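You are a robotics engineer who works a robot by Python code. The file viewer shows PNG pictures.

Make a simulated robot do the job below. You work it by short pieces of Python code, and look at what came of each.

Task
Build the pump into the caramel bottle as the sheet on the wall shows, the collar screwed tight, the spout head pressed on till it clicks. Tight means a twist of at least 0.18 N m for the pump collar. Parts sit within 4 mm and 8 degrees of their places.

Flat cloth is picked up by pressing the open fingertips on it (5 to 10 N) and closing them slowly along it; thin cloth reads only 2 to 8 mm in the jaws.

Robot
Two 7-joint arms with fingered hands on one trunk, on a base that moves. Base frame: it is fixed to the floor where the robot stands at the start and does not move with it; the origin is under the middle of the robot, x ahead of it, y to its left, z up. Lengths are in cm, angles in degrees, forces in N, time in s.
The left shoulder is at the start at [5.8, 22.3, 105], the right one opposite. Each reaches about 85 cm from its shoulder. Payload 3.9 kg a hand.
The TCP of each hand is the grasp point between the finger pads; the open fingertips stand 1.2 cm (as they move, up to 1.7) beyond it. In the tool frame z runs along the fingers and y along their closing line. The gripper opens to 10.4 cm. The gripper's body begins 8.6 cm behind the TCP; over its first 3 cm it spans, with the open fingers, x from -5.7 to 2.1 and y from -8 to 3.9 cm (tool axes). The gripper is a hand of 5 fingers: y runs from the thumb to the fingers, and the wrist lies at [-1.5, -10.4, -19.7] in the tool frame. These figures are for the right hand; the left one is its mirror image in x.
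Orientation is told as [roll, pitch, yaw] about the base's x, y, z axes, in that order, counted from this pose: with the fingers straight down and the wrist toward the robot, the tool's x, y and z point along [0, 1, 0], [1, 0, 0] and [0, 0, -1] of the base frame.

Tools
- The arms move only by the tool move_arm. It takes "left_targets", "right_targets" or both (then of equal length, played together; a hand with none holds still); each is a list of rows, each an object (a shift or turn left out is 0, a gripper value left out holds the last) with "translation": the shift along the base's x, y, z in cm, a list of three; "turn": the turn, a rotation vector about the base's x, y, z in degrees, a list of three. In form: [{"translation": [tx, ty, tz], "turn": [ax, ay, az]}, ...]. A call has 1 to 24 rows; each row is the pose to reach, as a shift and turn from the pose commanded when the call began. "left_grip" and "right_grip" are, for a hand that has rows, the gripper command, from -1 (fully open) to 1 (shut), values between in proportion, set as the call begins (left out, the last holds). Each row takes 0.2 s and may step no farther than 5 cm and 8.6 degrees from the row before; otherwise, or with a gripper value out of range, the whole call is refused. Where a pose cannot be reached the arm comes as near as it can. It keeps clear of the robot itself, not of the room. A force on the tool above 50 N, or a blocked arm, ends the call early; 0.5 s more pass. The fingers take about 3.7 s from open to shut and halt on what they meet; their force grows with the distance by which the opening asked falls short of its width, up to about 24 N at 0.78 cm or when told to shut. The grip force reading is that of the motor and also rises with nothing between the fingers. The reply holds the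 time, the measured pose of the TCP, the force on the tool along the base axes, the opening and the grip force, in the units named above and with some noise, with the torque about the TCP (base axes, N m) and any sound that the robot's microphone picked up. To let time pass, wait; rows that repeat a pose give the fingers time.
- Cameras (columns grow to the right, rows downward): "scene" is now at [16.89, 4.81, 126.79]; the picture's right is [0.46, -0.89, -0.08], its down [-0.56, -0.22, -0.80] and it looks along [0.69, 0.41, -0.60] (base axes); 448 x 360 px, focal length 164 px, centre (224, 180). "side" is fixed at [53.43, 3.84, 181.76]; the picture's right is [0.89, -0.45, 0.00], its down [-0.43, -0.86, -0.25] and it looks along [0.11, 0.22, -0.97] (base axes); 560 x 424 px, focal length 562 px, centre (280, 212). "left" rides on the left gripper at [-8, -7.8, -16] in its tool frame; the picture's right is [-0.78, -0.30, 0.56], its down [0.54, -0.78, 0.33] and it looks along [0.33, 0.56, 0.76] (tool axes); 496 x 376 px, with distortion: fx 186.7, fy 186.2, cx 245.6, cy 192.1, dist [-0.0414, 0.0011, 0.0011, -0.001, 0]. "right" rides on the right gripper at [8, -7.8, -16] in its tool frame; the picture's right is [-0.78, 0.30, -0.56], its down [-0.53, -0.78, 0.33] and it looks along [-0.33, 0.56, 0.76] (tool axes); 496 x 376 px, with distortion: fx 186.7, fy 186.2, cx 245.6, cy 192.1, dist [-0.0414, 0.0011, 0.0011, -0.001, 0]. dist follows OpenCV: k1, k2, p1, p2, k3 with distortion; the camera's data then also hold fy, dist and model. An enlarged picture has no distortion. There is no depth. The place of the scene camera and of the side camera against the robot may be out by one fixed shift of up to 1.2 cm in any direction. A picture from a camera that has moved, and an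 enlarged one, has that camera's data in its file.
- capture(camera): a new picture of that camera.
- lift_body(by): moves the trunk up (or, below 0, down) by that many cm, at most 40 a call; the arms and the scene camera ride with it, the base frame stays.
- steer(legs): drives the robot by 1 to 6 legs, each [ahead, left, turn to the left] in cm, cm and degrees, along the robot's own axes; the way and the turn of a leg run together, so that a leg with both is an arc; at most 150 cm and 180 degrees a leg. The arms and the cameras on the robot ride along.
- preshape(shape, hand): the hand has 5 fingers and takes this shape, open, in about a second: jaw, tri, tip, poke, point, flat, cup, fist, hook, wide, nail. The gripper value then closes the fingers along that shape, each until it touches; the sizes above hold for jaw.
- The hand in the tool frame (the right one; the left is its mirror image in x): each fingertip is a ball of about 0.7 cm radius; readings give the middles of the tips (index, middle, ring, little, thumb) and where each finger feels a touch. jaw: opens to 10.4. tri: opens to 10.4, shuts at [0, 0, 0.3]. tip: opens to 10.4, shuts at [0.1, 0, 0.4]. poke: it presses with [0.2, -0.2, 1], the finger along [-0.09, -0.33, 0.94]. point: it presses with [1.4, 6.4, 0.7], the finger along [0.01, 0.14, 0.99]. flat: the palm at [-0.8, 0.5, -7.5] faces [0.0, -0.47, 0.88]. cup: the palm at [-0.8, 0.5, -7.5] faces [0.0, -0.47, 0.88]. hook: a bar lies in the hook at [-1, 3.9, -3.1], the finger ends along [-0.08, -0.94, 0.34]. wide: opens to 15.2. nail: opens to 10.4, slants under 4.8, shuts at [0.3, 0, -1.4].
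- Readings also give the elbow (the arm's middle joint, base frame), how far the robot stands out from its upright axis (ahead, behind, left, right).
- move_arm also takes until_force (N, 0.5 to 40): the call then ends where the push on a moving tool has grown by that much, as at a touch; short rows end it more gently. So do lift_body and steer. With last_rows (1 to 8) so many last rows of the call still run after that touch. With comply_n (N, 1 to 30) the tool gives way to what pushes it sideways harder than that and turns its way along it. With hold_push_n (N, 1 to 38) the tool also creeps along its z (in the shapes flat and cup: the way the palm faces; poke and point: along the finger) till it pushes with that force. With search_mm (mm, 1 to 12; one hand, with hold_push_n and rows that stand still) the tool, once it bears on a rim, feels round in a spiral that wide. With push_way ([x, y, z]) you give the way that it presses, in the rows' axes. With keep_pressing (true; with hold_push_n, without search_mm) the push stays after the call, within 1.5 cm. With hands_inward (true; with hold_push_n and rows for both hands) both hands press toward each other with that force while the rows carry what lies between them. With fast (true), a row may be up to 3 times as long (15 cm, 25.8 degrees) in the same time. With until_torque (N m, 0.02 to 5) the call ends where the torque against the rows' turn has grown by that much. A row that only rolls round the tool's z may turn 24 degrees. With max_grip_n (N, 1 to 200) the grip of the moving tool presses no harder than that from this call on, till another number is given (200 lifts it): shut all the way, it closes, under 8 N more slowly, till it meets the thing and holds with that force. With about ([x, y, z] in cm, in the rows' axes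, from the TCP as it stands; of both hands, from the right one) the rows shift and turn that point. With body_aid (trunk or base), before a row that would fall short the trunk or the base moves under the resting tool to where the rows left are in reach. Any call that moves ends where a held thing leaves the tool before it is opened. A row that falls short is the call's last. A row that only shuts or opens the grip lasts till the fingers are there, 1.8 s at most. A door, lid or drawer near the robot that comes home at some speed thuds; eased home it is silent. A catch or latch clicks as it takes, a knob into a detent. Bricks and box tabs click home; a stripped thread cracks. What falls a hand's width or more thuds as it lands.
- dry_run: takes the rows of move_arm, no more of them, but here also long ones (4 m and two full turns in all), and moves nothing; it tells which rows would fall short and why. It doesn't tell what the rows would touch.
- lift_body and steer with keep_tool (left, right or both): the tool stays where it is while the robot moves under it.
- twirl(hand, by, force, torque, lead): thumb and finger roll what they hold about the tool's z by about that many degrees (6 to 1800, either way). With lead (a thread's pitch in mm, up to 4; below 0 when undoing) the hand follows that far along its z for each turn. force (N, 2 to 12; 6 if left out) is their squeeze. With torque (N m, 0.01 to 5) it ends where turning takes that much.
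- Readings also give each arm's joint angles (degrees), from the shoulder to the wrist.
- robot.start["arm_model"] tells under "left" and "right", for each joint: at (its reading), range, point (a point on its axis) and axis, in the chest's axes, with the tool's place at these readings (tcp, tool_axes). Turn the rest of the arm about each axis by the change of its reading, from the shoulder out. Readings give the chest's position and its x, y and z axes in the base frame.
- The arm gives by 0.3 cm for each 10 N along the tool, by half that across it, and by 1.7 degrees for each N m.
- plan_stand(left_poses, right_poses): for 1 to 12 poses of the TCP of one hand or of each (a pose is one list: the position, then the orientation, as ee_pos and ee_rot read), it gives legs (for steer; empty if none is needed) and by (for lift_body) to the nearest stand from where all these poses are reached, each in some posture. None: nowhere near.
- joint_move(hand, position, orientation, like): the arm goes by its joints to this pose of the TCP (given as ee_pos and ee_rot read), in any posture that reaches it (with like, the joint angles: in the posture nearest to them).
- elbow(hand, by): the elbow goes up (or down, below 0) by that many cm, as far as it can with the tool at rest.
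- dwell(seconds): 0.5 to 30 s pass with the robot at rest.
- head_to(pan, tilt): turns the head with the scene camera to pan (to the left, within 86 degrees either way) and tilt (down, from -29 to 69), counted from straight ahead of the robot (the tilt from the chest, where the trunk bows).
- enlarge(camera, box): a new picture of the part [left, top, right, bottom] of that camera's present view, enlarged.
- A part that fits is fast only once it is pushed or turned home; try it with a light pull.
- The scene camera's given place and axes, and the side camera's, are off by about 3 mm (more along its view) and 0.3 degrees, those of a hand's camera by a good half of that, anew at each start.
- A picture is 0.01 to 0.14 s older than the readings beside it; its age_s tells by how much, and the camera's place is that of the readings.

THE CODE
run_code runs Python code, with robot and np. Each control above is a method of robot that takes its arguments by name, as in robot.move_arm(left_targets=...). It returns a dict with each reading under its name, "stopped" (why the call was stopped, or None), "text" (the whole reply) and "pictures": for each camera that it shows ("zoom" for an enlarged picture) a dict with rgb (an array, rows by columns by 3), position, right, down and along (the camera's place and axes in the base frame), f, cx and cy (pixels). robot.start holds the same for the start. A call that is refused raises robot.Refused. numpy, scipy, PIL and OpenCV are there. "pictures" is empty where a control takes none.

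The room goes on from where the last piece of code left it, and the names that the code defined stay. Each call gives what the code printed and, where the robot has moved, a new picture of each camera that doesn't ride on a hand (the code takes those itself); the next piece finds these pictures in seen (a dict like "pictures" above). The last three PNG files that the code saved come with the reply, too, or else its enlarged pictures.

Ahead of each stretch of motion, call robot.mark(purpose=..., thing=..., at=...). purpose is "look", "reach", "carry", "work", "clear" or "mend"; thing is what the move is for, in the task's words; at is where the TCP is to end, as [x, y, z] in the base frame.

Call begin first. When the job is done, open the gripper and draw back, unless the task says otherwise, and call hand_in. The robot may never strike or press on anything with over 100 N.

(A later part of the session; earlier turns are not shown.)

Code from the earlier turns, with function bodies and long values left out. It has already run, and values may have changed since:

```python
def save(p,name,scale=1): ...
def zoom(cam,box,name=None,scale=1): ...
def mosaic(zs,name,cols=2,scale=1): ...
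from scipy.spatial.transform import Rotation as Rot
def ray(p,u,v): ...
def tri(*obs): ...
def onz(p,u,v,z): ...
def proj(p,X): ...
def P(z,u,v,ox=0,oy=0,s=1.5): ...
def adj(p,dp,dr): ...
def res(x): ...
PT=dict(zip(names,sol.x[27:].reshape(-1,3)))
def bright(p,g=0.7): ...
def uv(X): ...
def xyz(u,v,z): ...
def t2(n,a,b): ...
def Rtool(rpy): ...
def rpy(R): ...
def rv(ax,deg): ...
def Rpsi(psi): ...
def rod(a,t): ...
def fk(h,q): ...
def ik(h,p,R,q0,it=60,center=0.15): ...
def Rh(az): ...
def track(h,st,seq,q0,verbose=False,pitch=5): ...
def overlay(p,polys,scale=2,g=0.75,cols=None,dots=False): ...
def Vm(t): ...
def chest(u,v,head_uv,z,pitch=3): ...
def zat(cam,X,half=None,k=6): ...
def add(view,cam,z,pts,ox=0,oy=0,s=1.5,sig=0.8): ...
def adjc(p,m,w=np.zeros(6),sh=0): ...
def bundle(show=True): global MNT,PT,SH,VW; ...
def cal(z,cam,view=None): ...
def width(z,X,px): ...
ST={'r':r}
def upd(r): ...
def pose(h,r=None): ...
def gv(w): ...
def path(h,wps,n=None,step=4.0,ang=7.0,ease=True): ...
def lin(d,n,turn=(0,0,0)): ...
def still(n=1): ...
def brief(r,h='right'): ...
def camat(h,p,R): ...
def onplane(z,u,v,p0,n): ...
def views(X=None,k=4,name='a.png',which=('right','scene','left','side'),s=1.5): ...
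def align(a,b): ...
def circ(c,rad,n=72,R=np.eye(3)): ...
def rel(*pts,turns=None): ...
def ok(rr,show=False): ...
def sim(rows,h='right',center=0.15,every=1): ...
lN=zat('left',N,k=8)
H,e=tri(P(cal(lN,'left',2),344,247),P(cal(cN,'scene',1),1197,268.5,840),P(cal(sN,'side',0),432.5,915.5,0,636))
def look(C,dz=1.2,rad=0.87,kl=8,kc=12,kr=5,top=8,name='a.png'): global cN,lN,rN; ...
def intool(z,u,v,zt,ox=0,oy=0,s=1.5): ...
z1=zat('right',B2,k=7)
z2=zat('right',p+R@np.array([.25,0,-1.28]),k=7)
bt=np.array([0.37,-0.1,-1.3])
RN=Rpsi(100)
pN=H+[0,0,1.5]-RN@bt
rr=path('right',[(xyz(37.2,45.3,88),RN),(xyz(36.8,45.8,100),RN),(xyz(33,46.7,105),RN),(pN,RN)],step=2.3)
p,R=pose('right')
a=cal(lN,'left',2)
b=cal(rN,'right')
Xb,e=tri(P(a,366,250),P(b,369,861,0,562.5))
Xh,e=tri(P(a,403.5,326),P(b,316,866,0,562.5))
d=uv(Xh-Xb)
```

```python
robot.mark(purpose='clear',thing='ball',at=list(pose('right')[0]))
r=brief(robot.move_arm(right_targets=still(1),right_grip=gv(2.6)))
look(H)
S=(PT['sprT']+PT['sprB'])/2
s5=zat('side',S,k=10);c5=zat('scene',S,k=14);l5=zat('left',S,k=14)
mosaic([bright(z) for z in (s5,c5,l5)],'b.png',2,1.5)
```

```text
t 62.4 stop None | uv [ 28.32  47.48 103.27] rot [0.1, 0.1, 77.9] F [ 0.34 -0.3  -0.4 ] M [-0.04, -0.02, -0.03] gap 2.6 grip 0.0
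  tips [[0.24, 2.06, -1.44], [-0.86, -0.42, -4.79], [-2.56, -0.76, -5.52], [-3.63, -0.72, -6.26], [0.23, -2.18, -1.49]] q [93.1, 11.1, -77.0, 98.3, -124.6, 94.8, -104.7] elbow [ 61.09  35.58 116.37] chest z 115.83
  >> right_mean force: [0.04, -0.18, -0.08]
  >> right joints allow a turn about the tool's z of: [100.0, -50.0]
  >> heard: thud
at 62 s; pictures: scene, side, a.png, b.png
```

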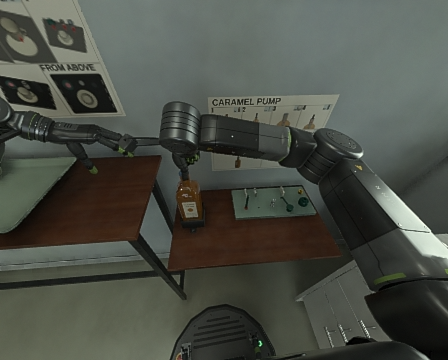

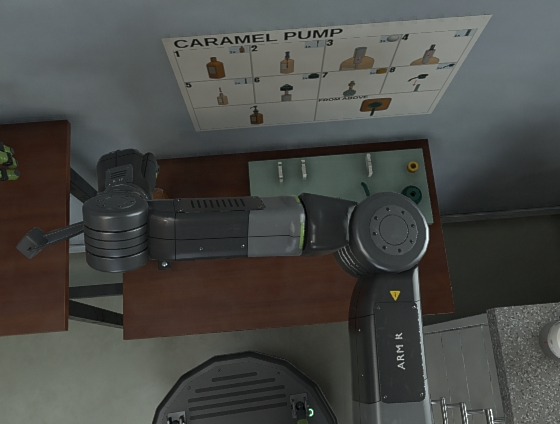

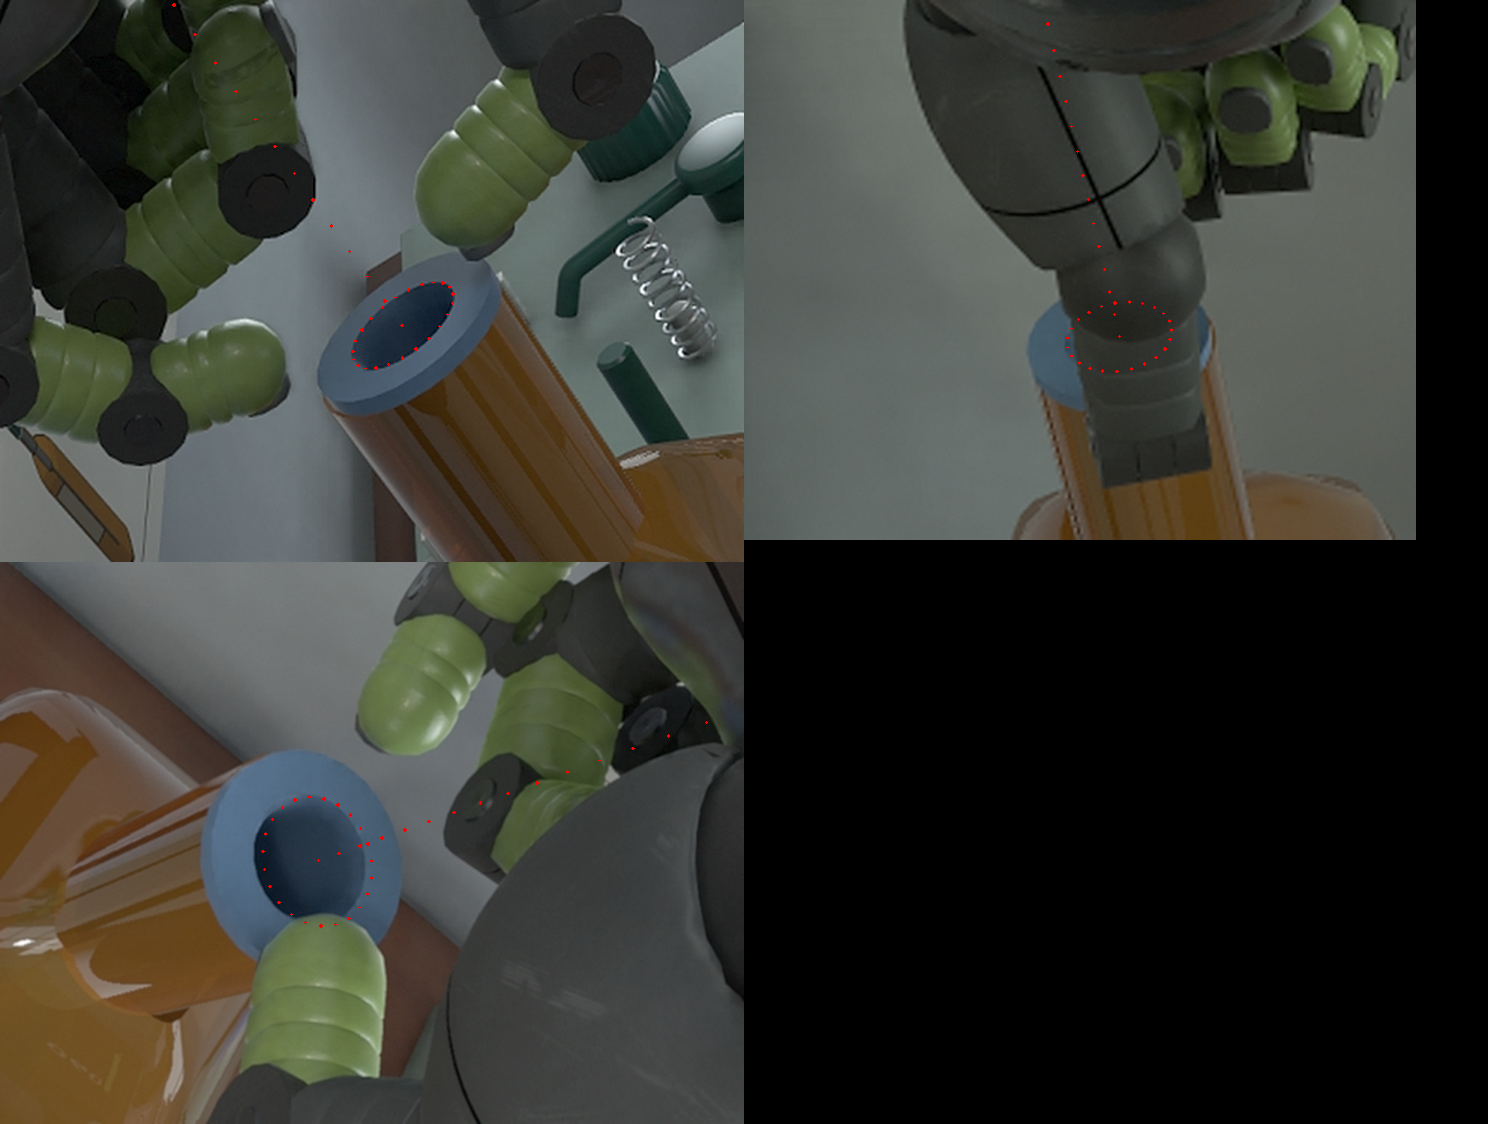

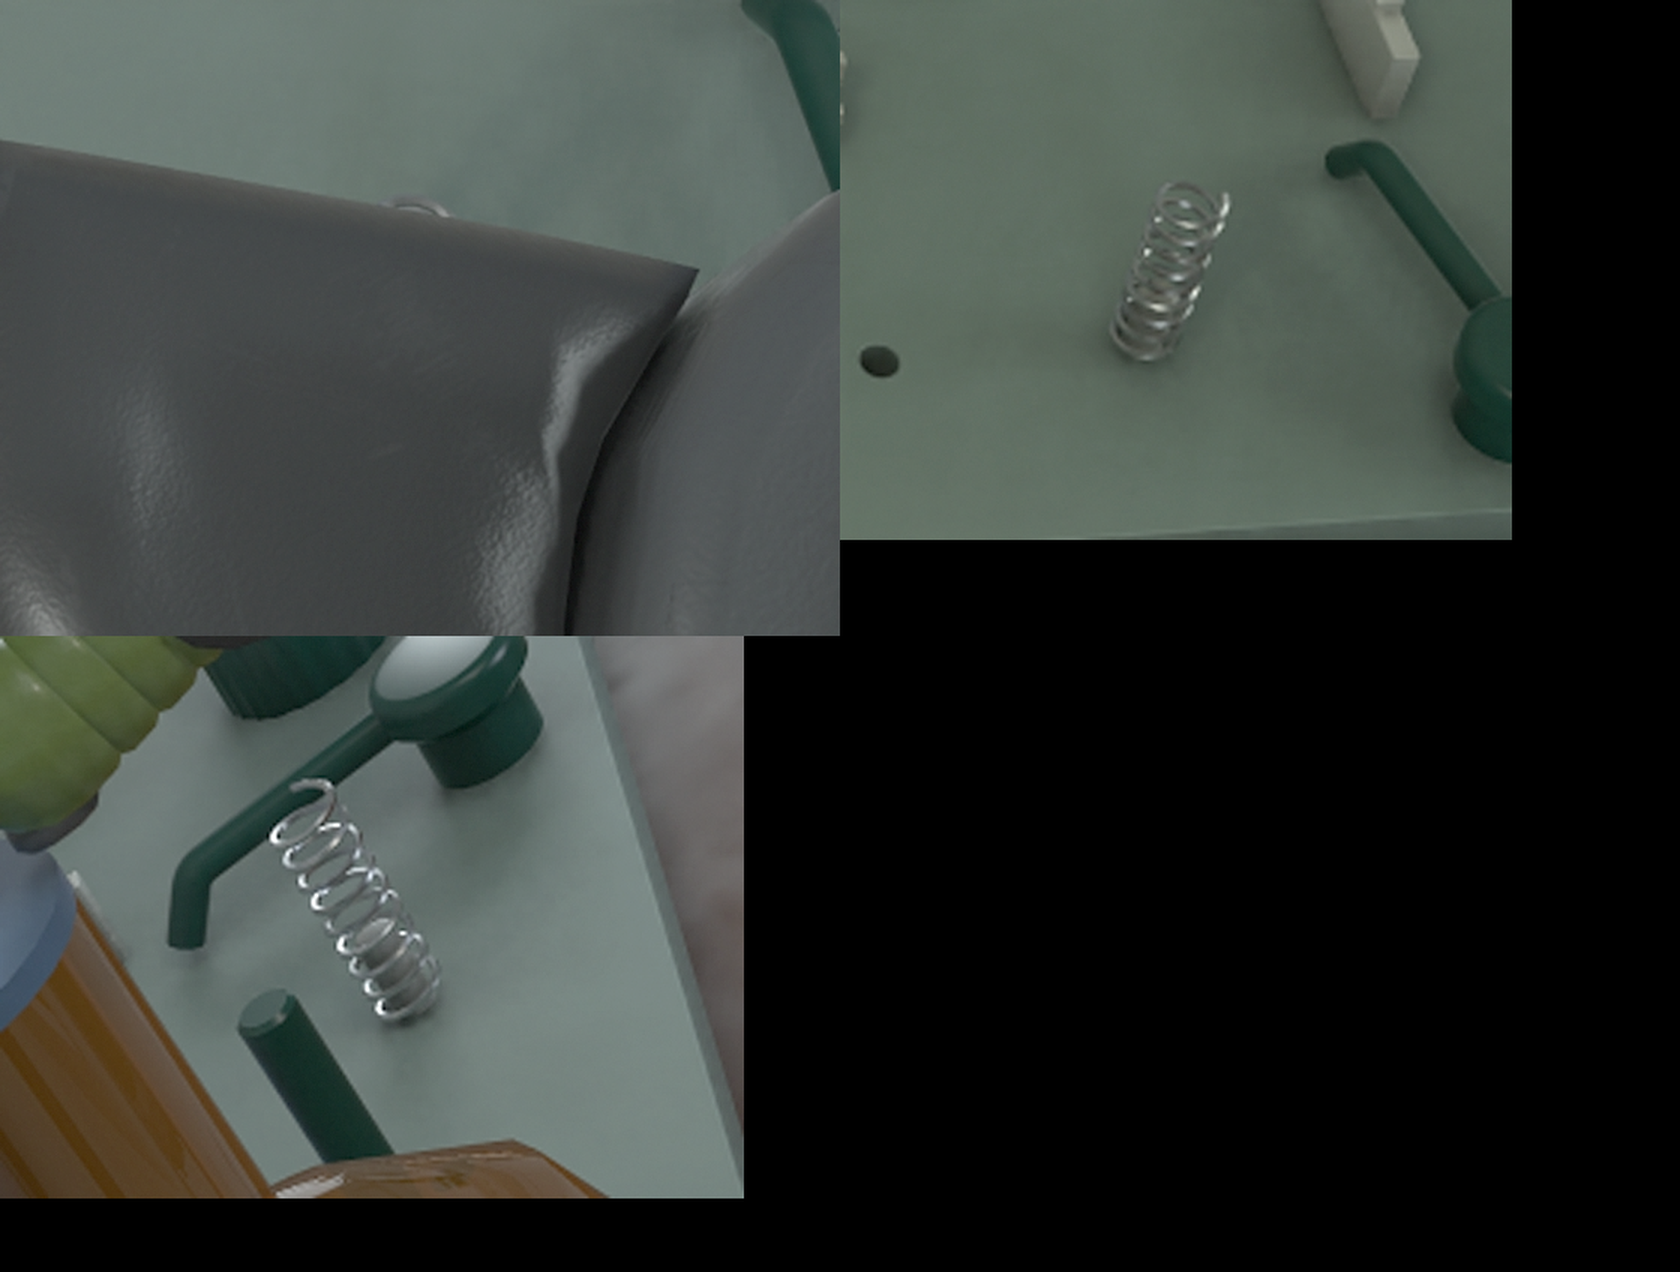

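```python
def axis_from(*vs):
    ns=[];ds=[]
    for z,a,b in vs:
        o,d1=ray(z,*a);_,d2=ray(z,*b);n=np.cross(d1,d2);n/=np.linalg.norm(n);ns.append(n);ds.append(n@o)
    ns=np.array(ns);ds=np.array(ds)
    return lambda zz: np.r_[np.linalg.lstsq(ns[:,:2],ds-ns[:,2]*zz,rcond=None)[0],zz]
def px(u,v,ox=0,oy=0,s=1.5): return ((u-ox)/s,(v-oy)/s)
f=axis_from((cal(c5,'scene',1),px(1192,210,840),px(1146,333,840)),(cal(l5,'left',2),px(305,818,0,636),px(410,998,0,636)))
print(uv(f(80)),uv(f(83.3)))
S=xyz(61.05,49.6,83.3);RS=Rpsi(100);mid=np.array([0.3,-0.08,-1.43])
pS=S-RS@mid
robot.mark(purpose='reach',thing='spring',at=list(pS))
rr=path('right',[(xyz(31,47.5,105.3),RS),(xyz(46,48.5,101),RS),(pS+[0,0,7],RS),(pS,RS)])
print(len(rr));assert ok(rr)
r=brief(robot.move_arm(right_targets=rr))
p,R=pose('right');zs=views(S,k=6,which=('right','left'))
sN=zat('side',H,k=8);cN=zat('scene',H-[0,0,6],k=7);mosaic([bright(sN,.5),bright(cN,.5)],'b.png',2,1.3)
```

```text
[61.15 49.8  80.  ] [61.15 49.74 83.3 ]
14
t 66.2 stop None | uv [61.3  49.84 81.75] rot [0.2, 0.1, 77.9] F [ 0.26 -0.65  0.2 ] M [-0.01, 0.01, -0.03] gap 2.61 grip 0.1
  tips [[0.24, 2.06, -1.44], [-0.88, -0.37, -4.71], [-2.52, -0.77, -5.49], [-3.61, -0.87, -6.14], [0.23, -2.18, -1.49]] q [63.6, 63.2, -80.1, 109.7, -137.3, 53.0, -126.7] elbow [ 86.22  19.42 107.85] chest z 115.89
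  >> right joints allow a turn about the tool's z of: [320.0, -20.0]
at 66 s; pictures: scene, side, a.png, b.png
```

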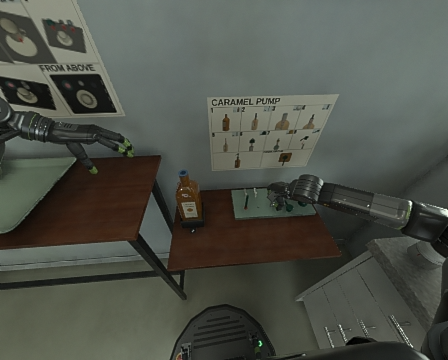

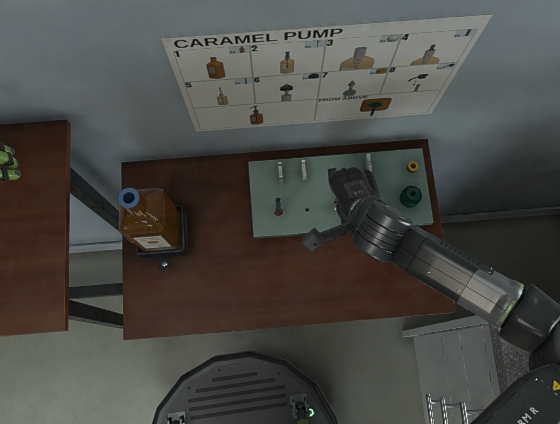

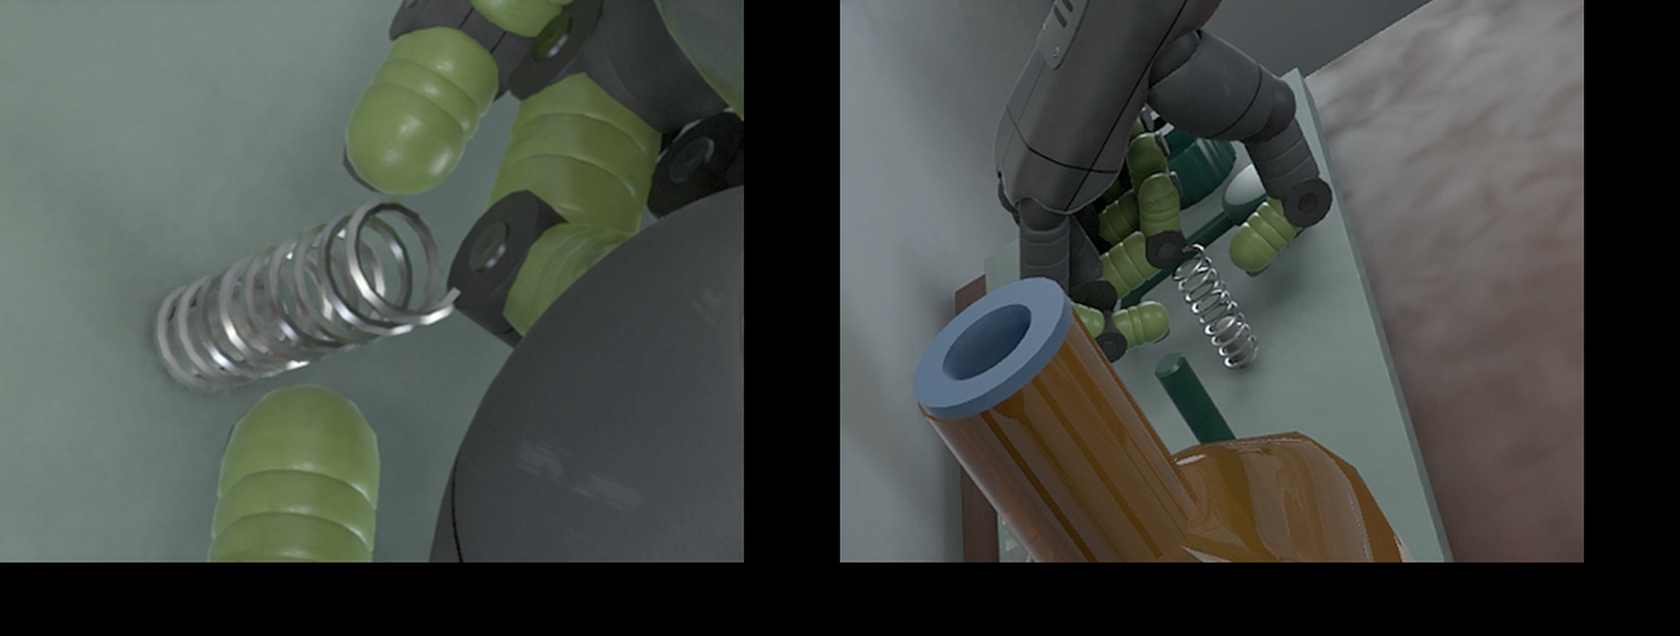

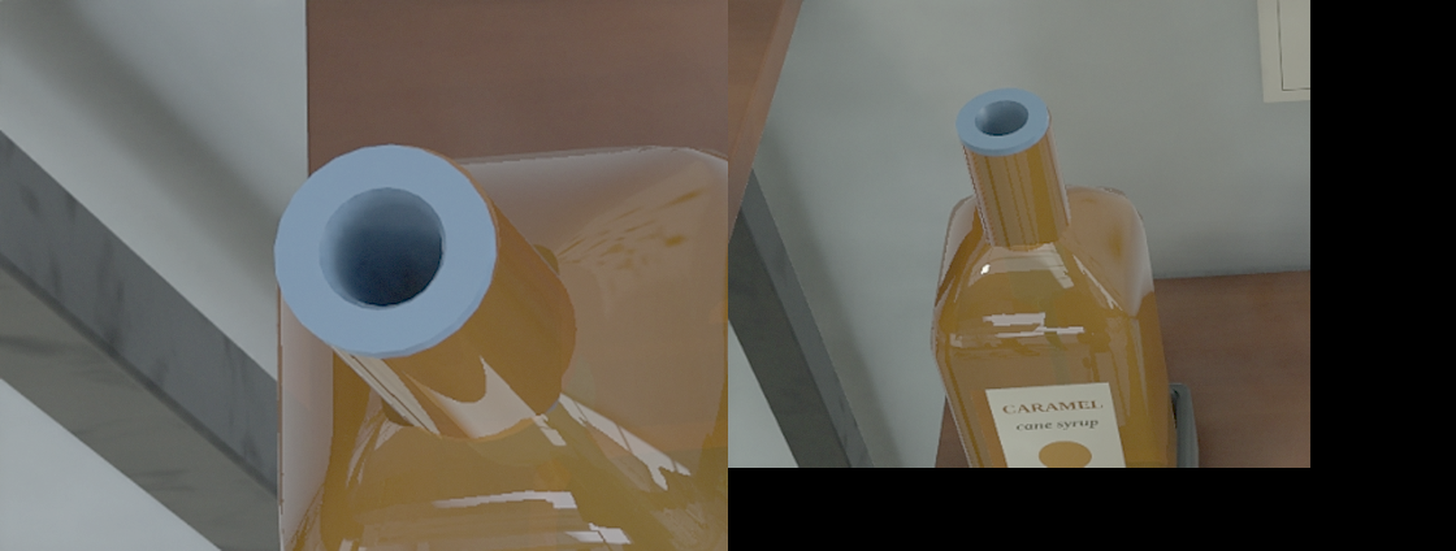

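```python
r=brief(robot.move_arm(right_targets=still(1),right_grip=1,max_grip_n=6))
p,R=pose('right');zs=views(S,k=6,which=('right','left'))
```

```text
t 67.8 stop None | uv [61.3  49.88 81.77] rot [0.2, 0.1, 77.9] F [0.59 1.21 0.1 ] M [0.03, 0.01, 0.0] gap 0.83 grip 6.4
  tips [[0.29, 0.96, -1.26], [-0.92, -0.45, -5.23], [-2.4, -0.63, -5.97], [-3.47, -0.83, -6.41], [0.2, -1.38, -1.53]] q [63.6, 63.2, -80.1, 109.7, -137.3, 53.0, -126.7] elbow [ 86.22  19.42 107.85] chest z 115.89
  >> right_mean force: [-0.11, 0.25, -0.01]
  >> right_touch: [[0.26, 0.44, -1.12], -, -, -, [0.27, -0.79, -1.48]]
  >> right joints allow a turn about the tool's z of: [320.0, -20.0]
at 68 s; pictures: scene, side, a.png
```

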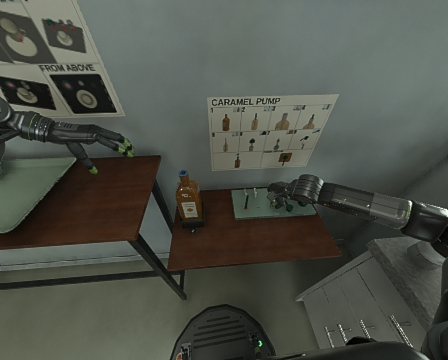

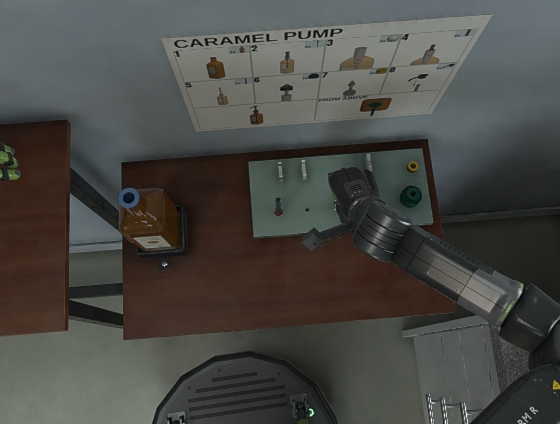

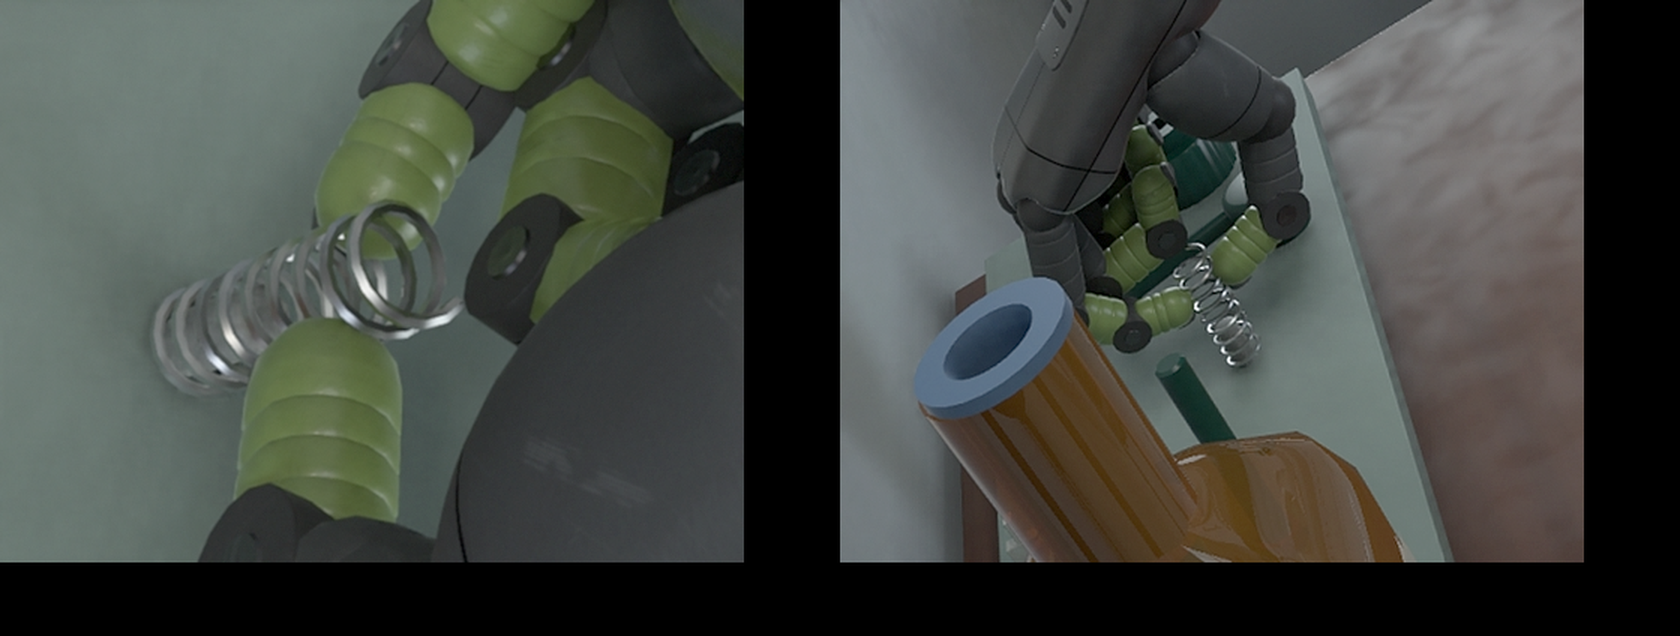

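```python
def carry(wps,lift=(0.4,1.2,2.4,4.0),step=3.3,ang=7.0,nmax=24):
    p,R=pose('right');r0=ST['r']
    fake=dict(r0);fake['right_ee_pos']=list(p+[0,0,lift[-1]]);ST['r']=fake
    try:
        full=path('right',wps,n=200,ease=False)
    finally: ST['r']=r0
    A=np.array([[0]*6]+[a['translation']+a['turn'] for a in full]);A[:,2]+=lift[-1]
    Rr_=Rot.from_rotvec(np.radians(A[:,3:]));a=np.degrees((Rr_[1:]*Rr_[:-1].inv()).magnitude())
    sa=np.r_[0,np.cumsum(np.maximum(np.linalg.norm(np.diff(A[:,:3],axis=0),axis=1)/step,a/ang))]
    n=min(nmax-len(lift),int(np.ceil(sa[-1]+1.7)));w=np.ones(n);w[[0,-3,-2,-1]]=[.75,.85,.55,.2]
    s_=np.cumsum(w)/w.sum()*sa[-1];Bm=np.array([np.interp(s_,sa,A[:,k]) for k in range(6)]).T
    return rel(*[(0,0,z) for z in lift])+[{'translation':[float(x) for x in b[:3]],'turn':[float(x) for x in b[3:]]} for b in Bm]
RN=R.copy();st_=np.array([0.27,-0.2,2.2])
pN=H+[0,0,1.1]-RN@st_
robot.mark(purpose='carry',thing='spring',at=list(pN-[0,0,3.6]))
rr=carry([(xyz(58,49.6,92),RN),(xyz(46,48.6,104),RN),(xyz(34,47.8,108.2),RN),(pN,RN)])
print(len(rr));assert ok(rr)
r=brief(robot.move_arm(right_targets=rr))
p,R=pose('right');look(H,dz=2.5)
```

```text
19
t 72.8 stop None | uv [ 28.05  47.36 107.34] rot [0.1, 0.1, 77.9] F [ 0.48 -0.67 -0.5 ] M [0.02, -0.02, 0.0] gap 0.76 grip 5.7
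  tips [[0.29, 0.96, -1.26], [-0.87, -0.2, -5.92], [-2.65, -0.37, -6.55], [-3.74, -0.5, -7.11], [0.16, -1.31, -1.5]] q [98.0, 10.2, -75.4, 96.1, -120.0, 96.4, -105.8] elbow [ 60.89  35.7  119.19] chest z 115.93
  >> right_touch: [[0.35, 0.52, -1.31], -, -, -, [0.29, -0.79, -1.46]]
  >> right joints allow a turn about the tool's z of: [90.0, -50.0]
at 73 s; pictures: scene, side, a.png
```

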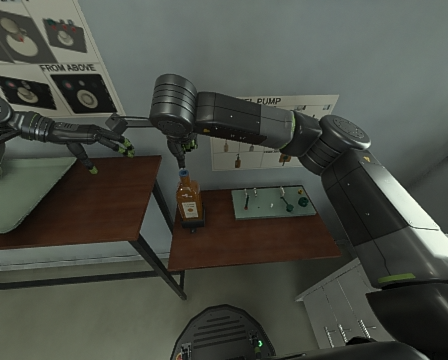

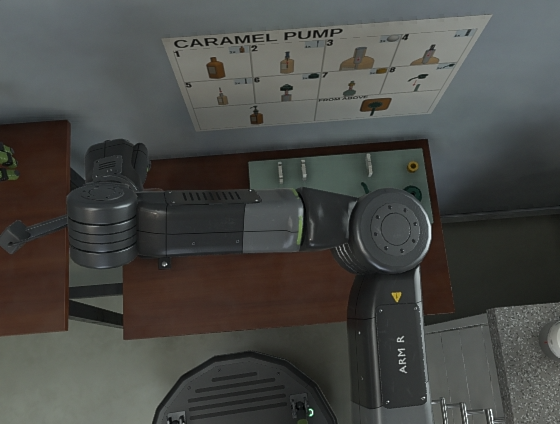

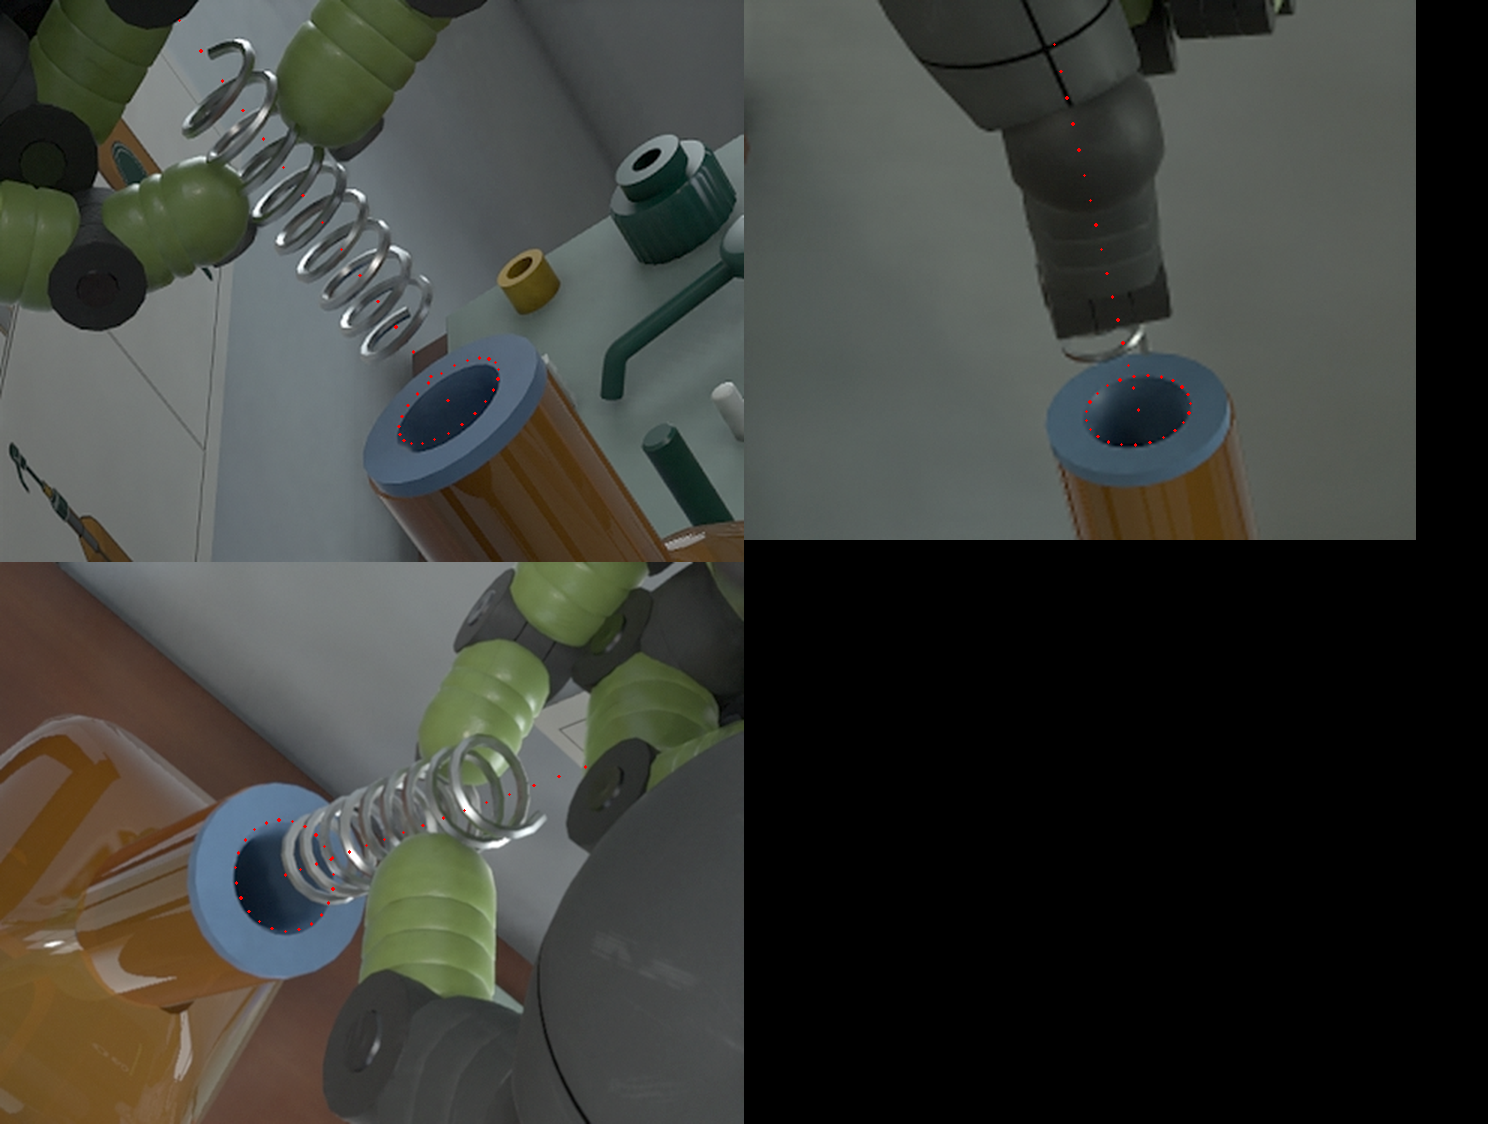

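```python
a=cal(lN,'left',2);b=cal(rN,'right');c=cal(cN,'scene',1)
Xs,e=tri(P(a,398,325),P(c,1104.5,336,744),P(b,325,859,0,562.5));print(uv(Xs),e)
Xh,e=tri(P(a,449.5,406),P(c,1137,411,744),P(b,283,877,0,562.5));print(uv(Xh),e,uv(Xs-Xh))
d=uv(Xh-Xs)
assert np.abs(d[:2]).max()<0.45
rr=rel(*[(d[0],d[1],-z) for z in (0.4,0.9,1.4,1.9,2.4,2.9,3.4,3.85)])
r=brief(robot.move_arm(right_targets=rr,until_force=2))
look(H)
```

```text
[ 27.72  47.13 105.44] [0.06 0.08 0.08]
[ 27.92  47.26 103.69] [0.02 0.03 0.03] [-0.2  -0.13  1.75]
t 74.8 stop None | uv [ 28.27  47.38 103.18] rot [0.1, 0.1, 77.9] F [-0.54 -0.   -0.7 ] M [-0.01, -0.03, 0.01] gap 0.76 grip 6.4
  tips [[0.29, 0.96, -1.26], [-0.87, -0.2, -5.92], [-2.65, -0.37, -6.55], [-3.74, -0.5, -7.11], [0.16, -1.31, -1.5]] q [94.4, 11.5, -78.6, 98.6, -123.4, 93.6, -103.7] elbow [ 61.53  35.86 117.34] chest z 115.93
  >> right_touch: [[0.13, 0.48, -1.2], -, -, -, [0.28, -0.81, -1.42]]
  >> right joints allow a turn about the tool's z of: [100.0, -50.0]
at 75 s; pictures: scene, side, a.png
```

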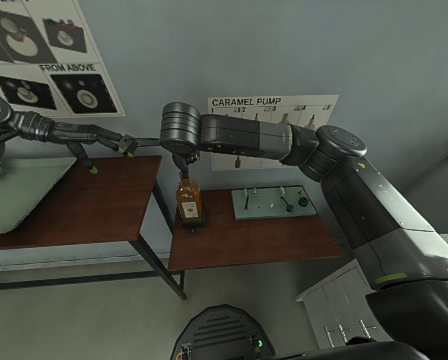

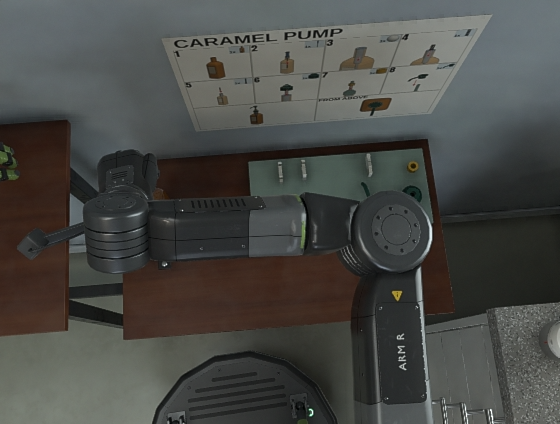

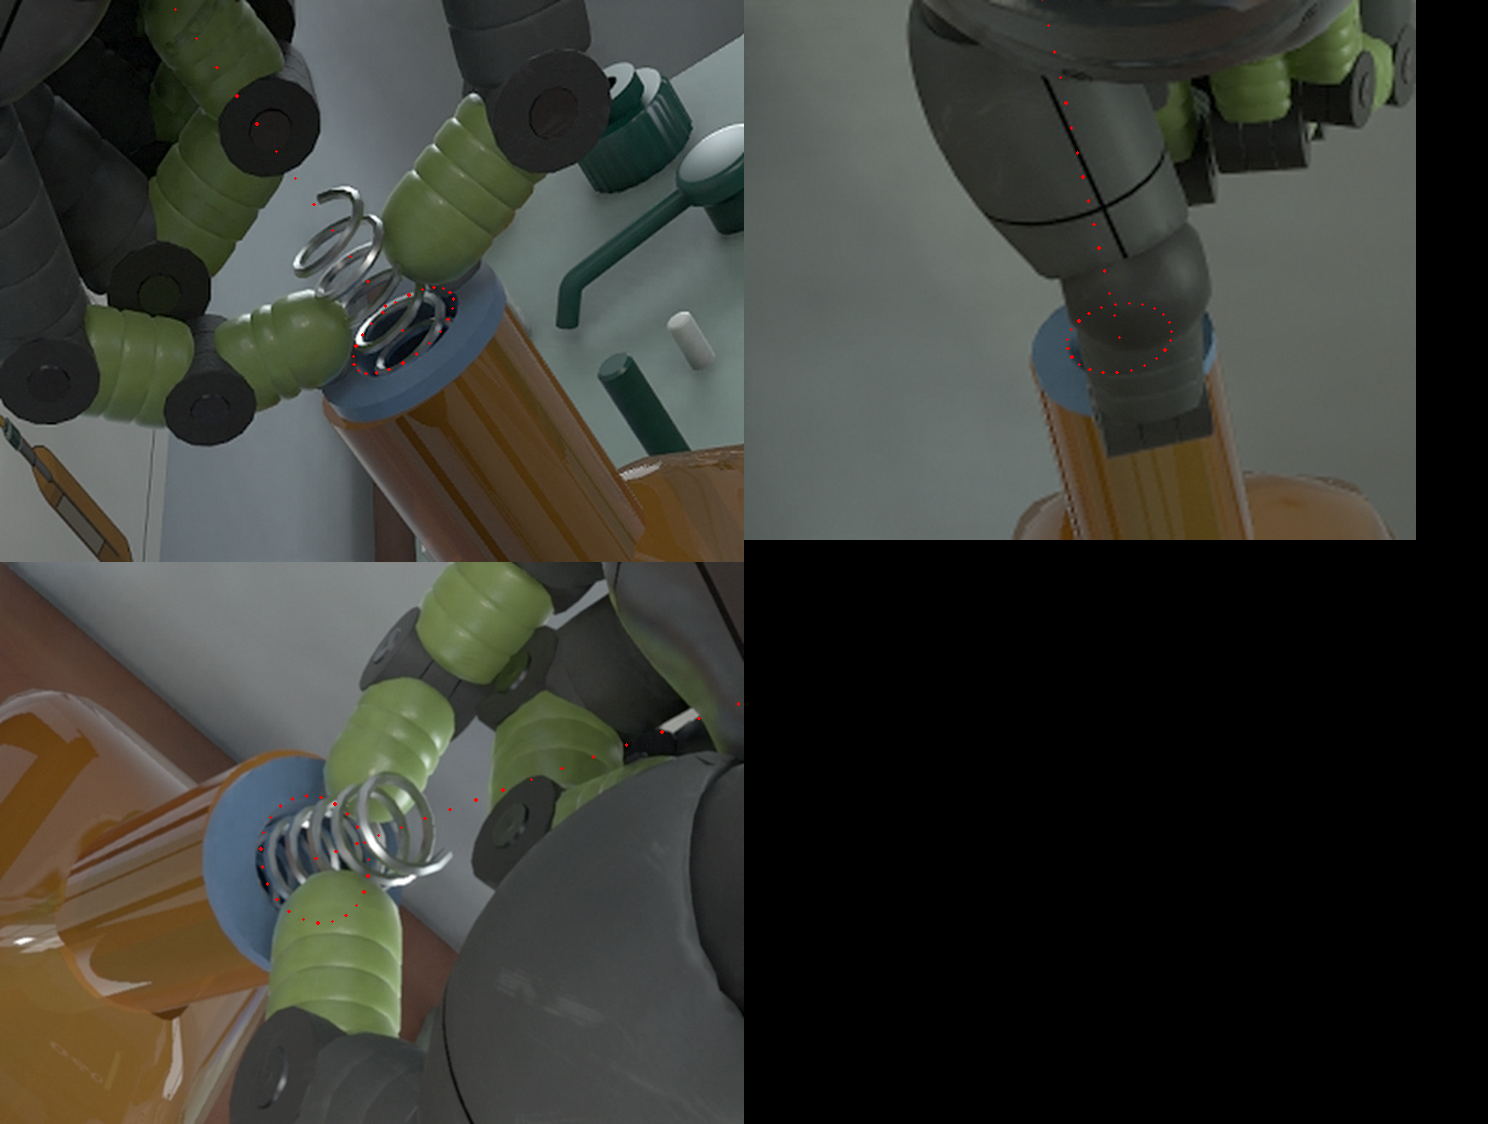

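```python
robot.mark(purpose='clear',thing='spring',at=list(pose('right')[0]))
r=brief(robot.move_arm(right_targets=still(1),right_grip=gv(2.4)))
look(H)
```

```text
t 76.4 stop None | uv [ 28.25  47.39 103.21] rot [0.1, 0.1, 77.9] F [-0.26 -0.43  0.4 ] M [-0.01, -0.02, 0.01] gap 2.31 grip 0.0
  tips [[0.18, 2.0, -1.28], [-0.94, -0.48, -4.83], [-2.53, -0.67, -5.61], [-3.64, -0.77, -6.37], [0.17, -2.03, -1.51]] q [94.4, 11.5, -78.6, 98.5, -123.4, 93.7, -103.7] elbow [ 61.53  35.86 117.34] chest z 115.93
  >> right_mean force: [-0.02, -0.06, -0.02]
  >> right joints allow a turn about the tool's z of: [100.0, -50.0]
at 76 s; pictures: scene, side, a.png
```

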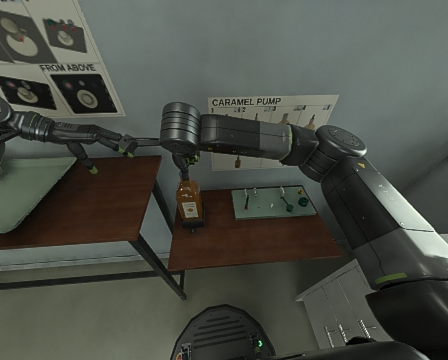

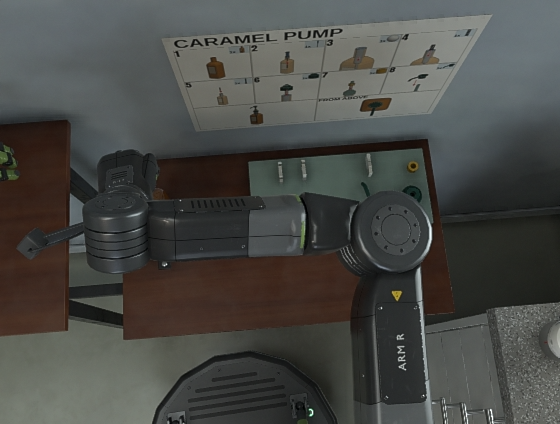

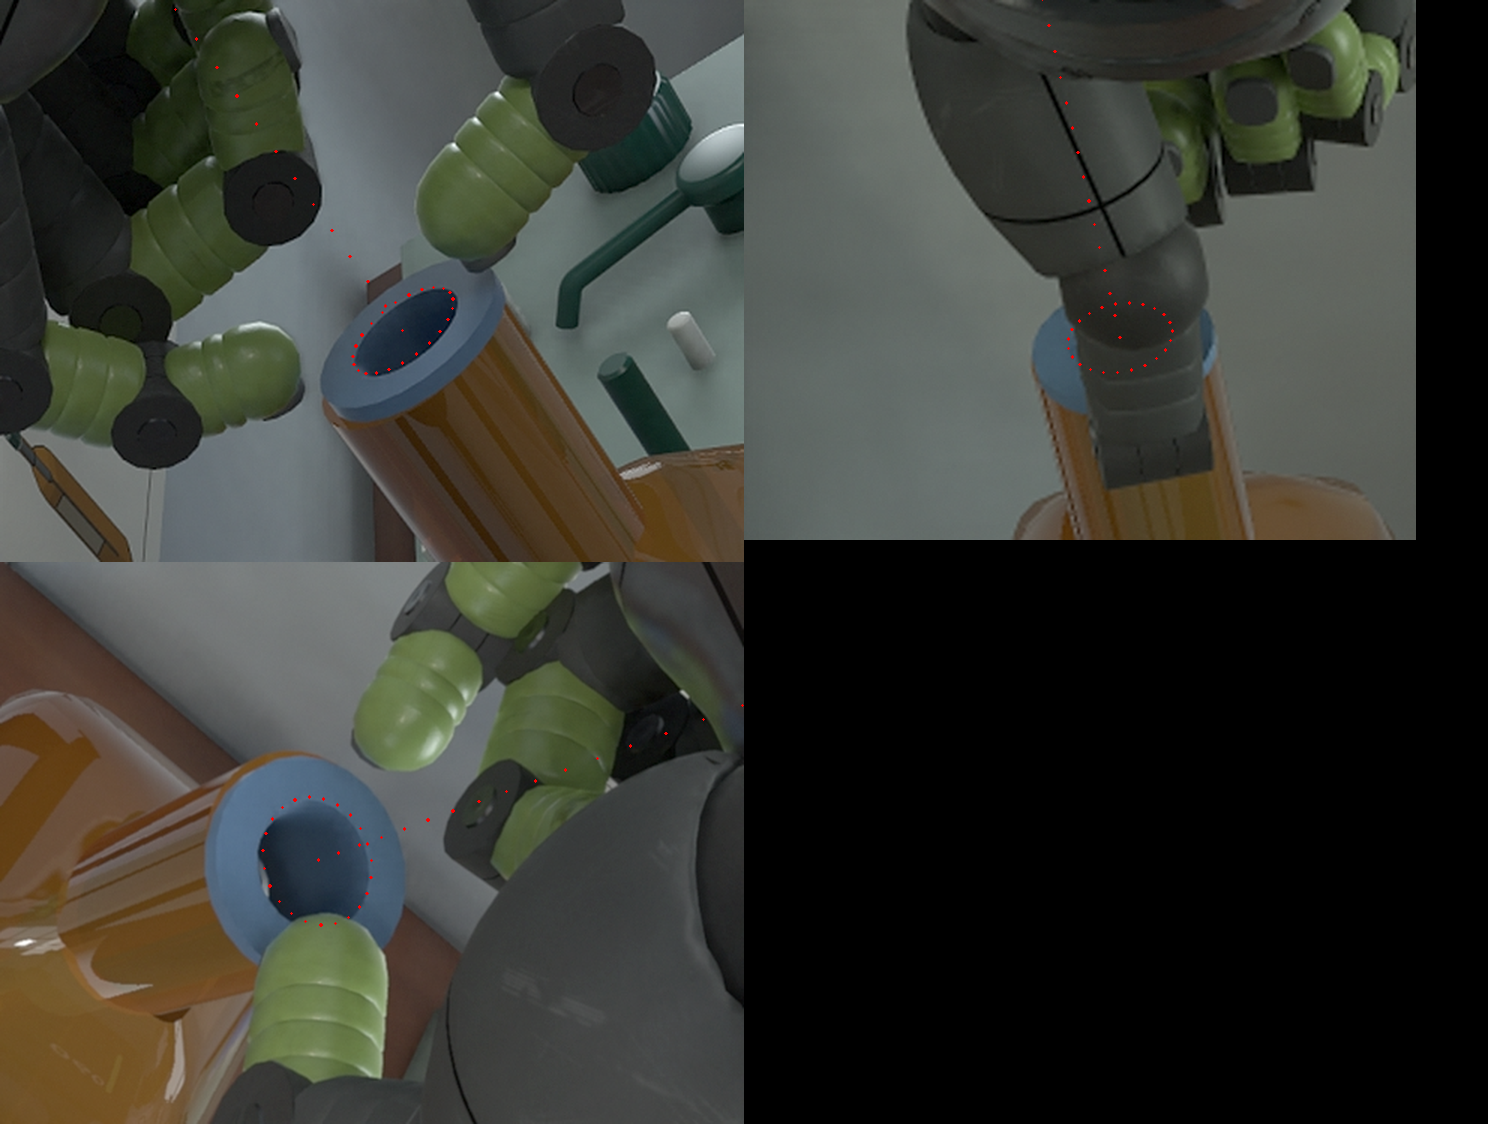

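```python
S=PT['piston'].copy();print(uv(S));S[2]=86.9;RS=Rpsi(100);mid=np.array([0.25,-0.15,-1.4])
pS=S-RS@mid
robot.mark(purpose='reach',thing='piston',at=list(pS))
rr=path('right',[(xyz(31,47.5,105.2),RS),(xyz(43,48.7,102),RS),(pS+[0,0,6],RS),(pS,RS)],step=3.5)
print(len(rr));assert ok(rr)
r=brief(robot.move_arm(right_targets=rr))
p,R=pose('right');zs=views(S,k=6,which=('right','left'))
sN=zat('side',H,k=10);cN=zat('scene',H,k=12);lN=zat('left',H,k=8);mosaic([bright(lN),bright(cN),bright(sN,.5)],'b.png',2,1.5)
```

```text
[50.   49.63 87.8 ]
13
t 80.1 stop None | uv [50.4  50.14 85.55] rot [-0.3, 0.0, 77.8] F [-0.2 -0.3  0.3] M [0.0, -0.01, -0.01] gap 2.33 grip 0.1
  tips [[0.18, 2.0, -1.28], [-0.94, -0.4, -4.72], [-2.45, -0.68, -5.65], [-3.71, -0.84, -6.23], [0.17, -2.03, -1.51]] q [71.8, 48.3, -83.3, 112.1, -139.5, 68.4, -115.6] elbow [ 80.54  26.44 107.34] chest z 116.03
  >> right joints allow a turn about the tool's z of: [310.0, -40.0]
at 80 s; pictures: scene, side, a.png, b.png
```

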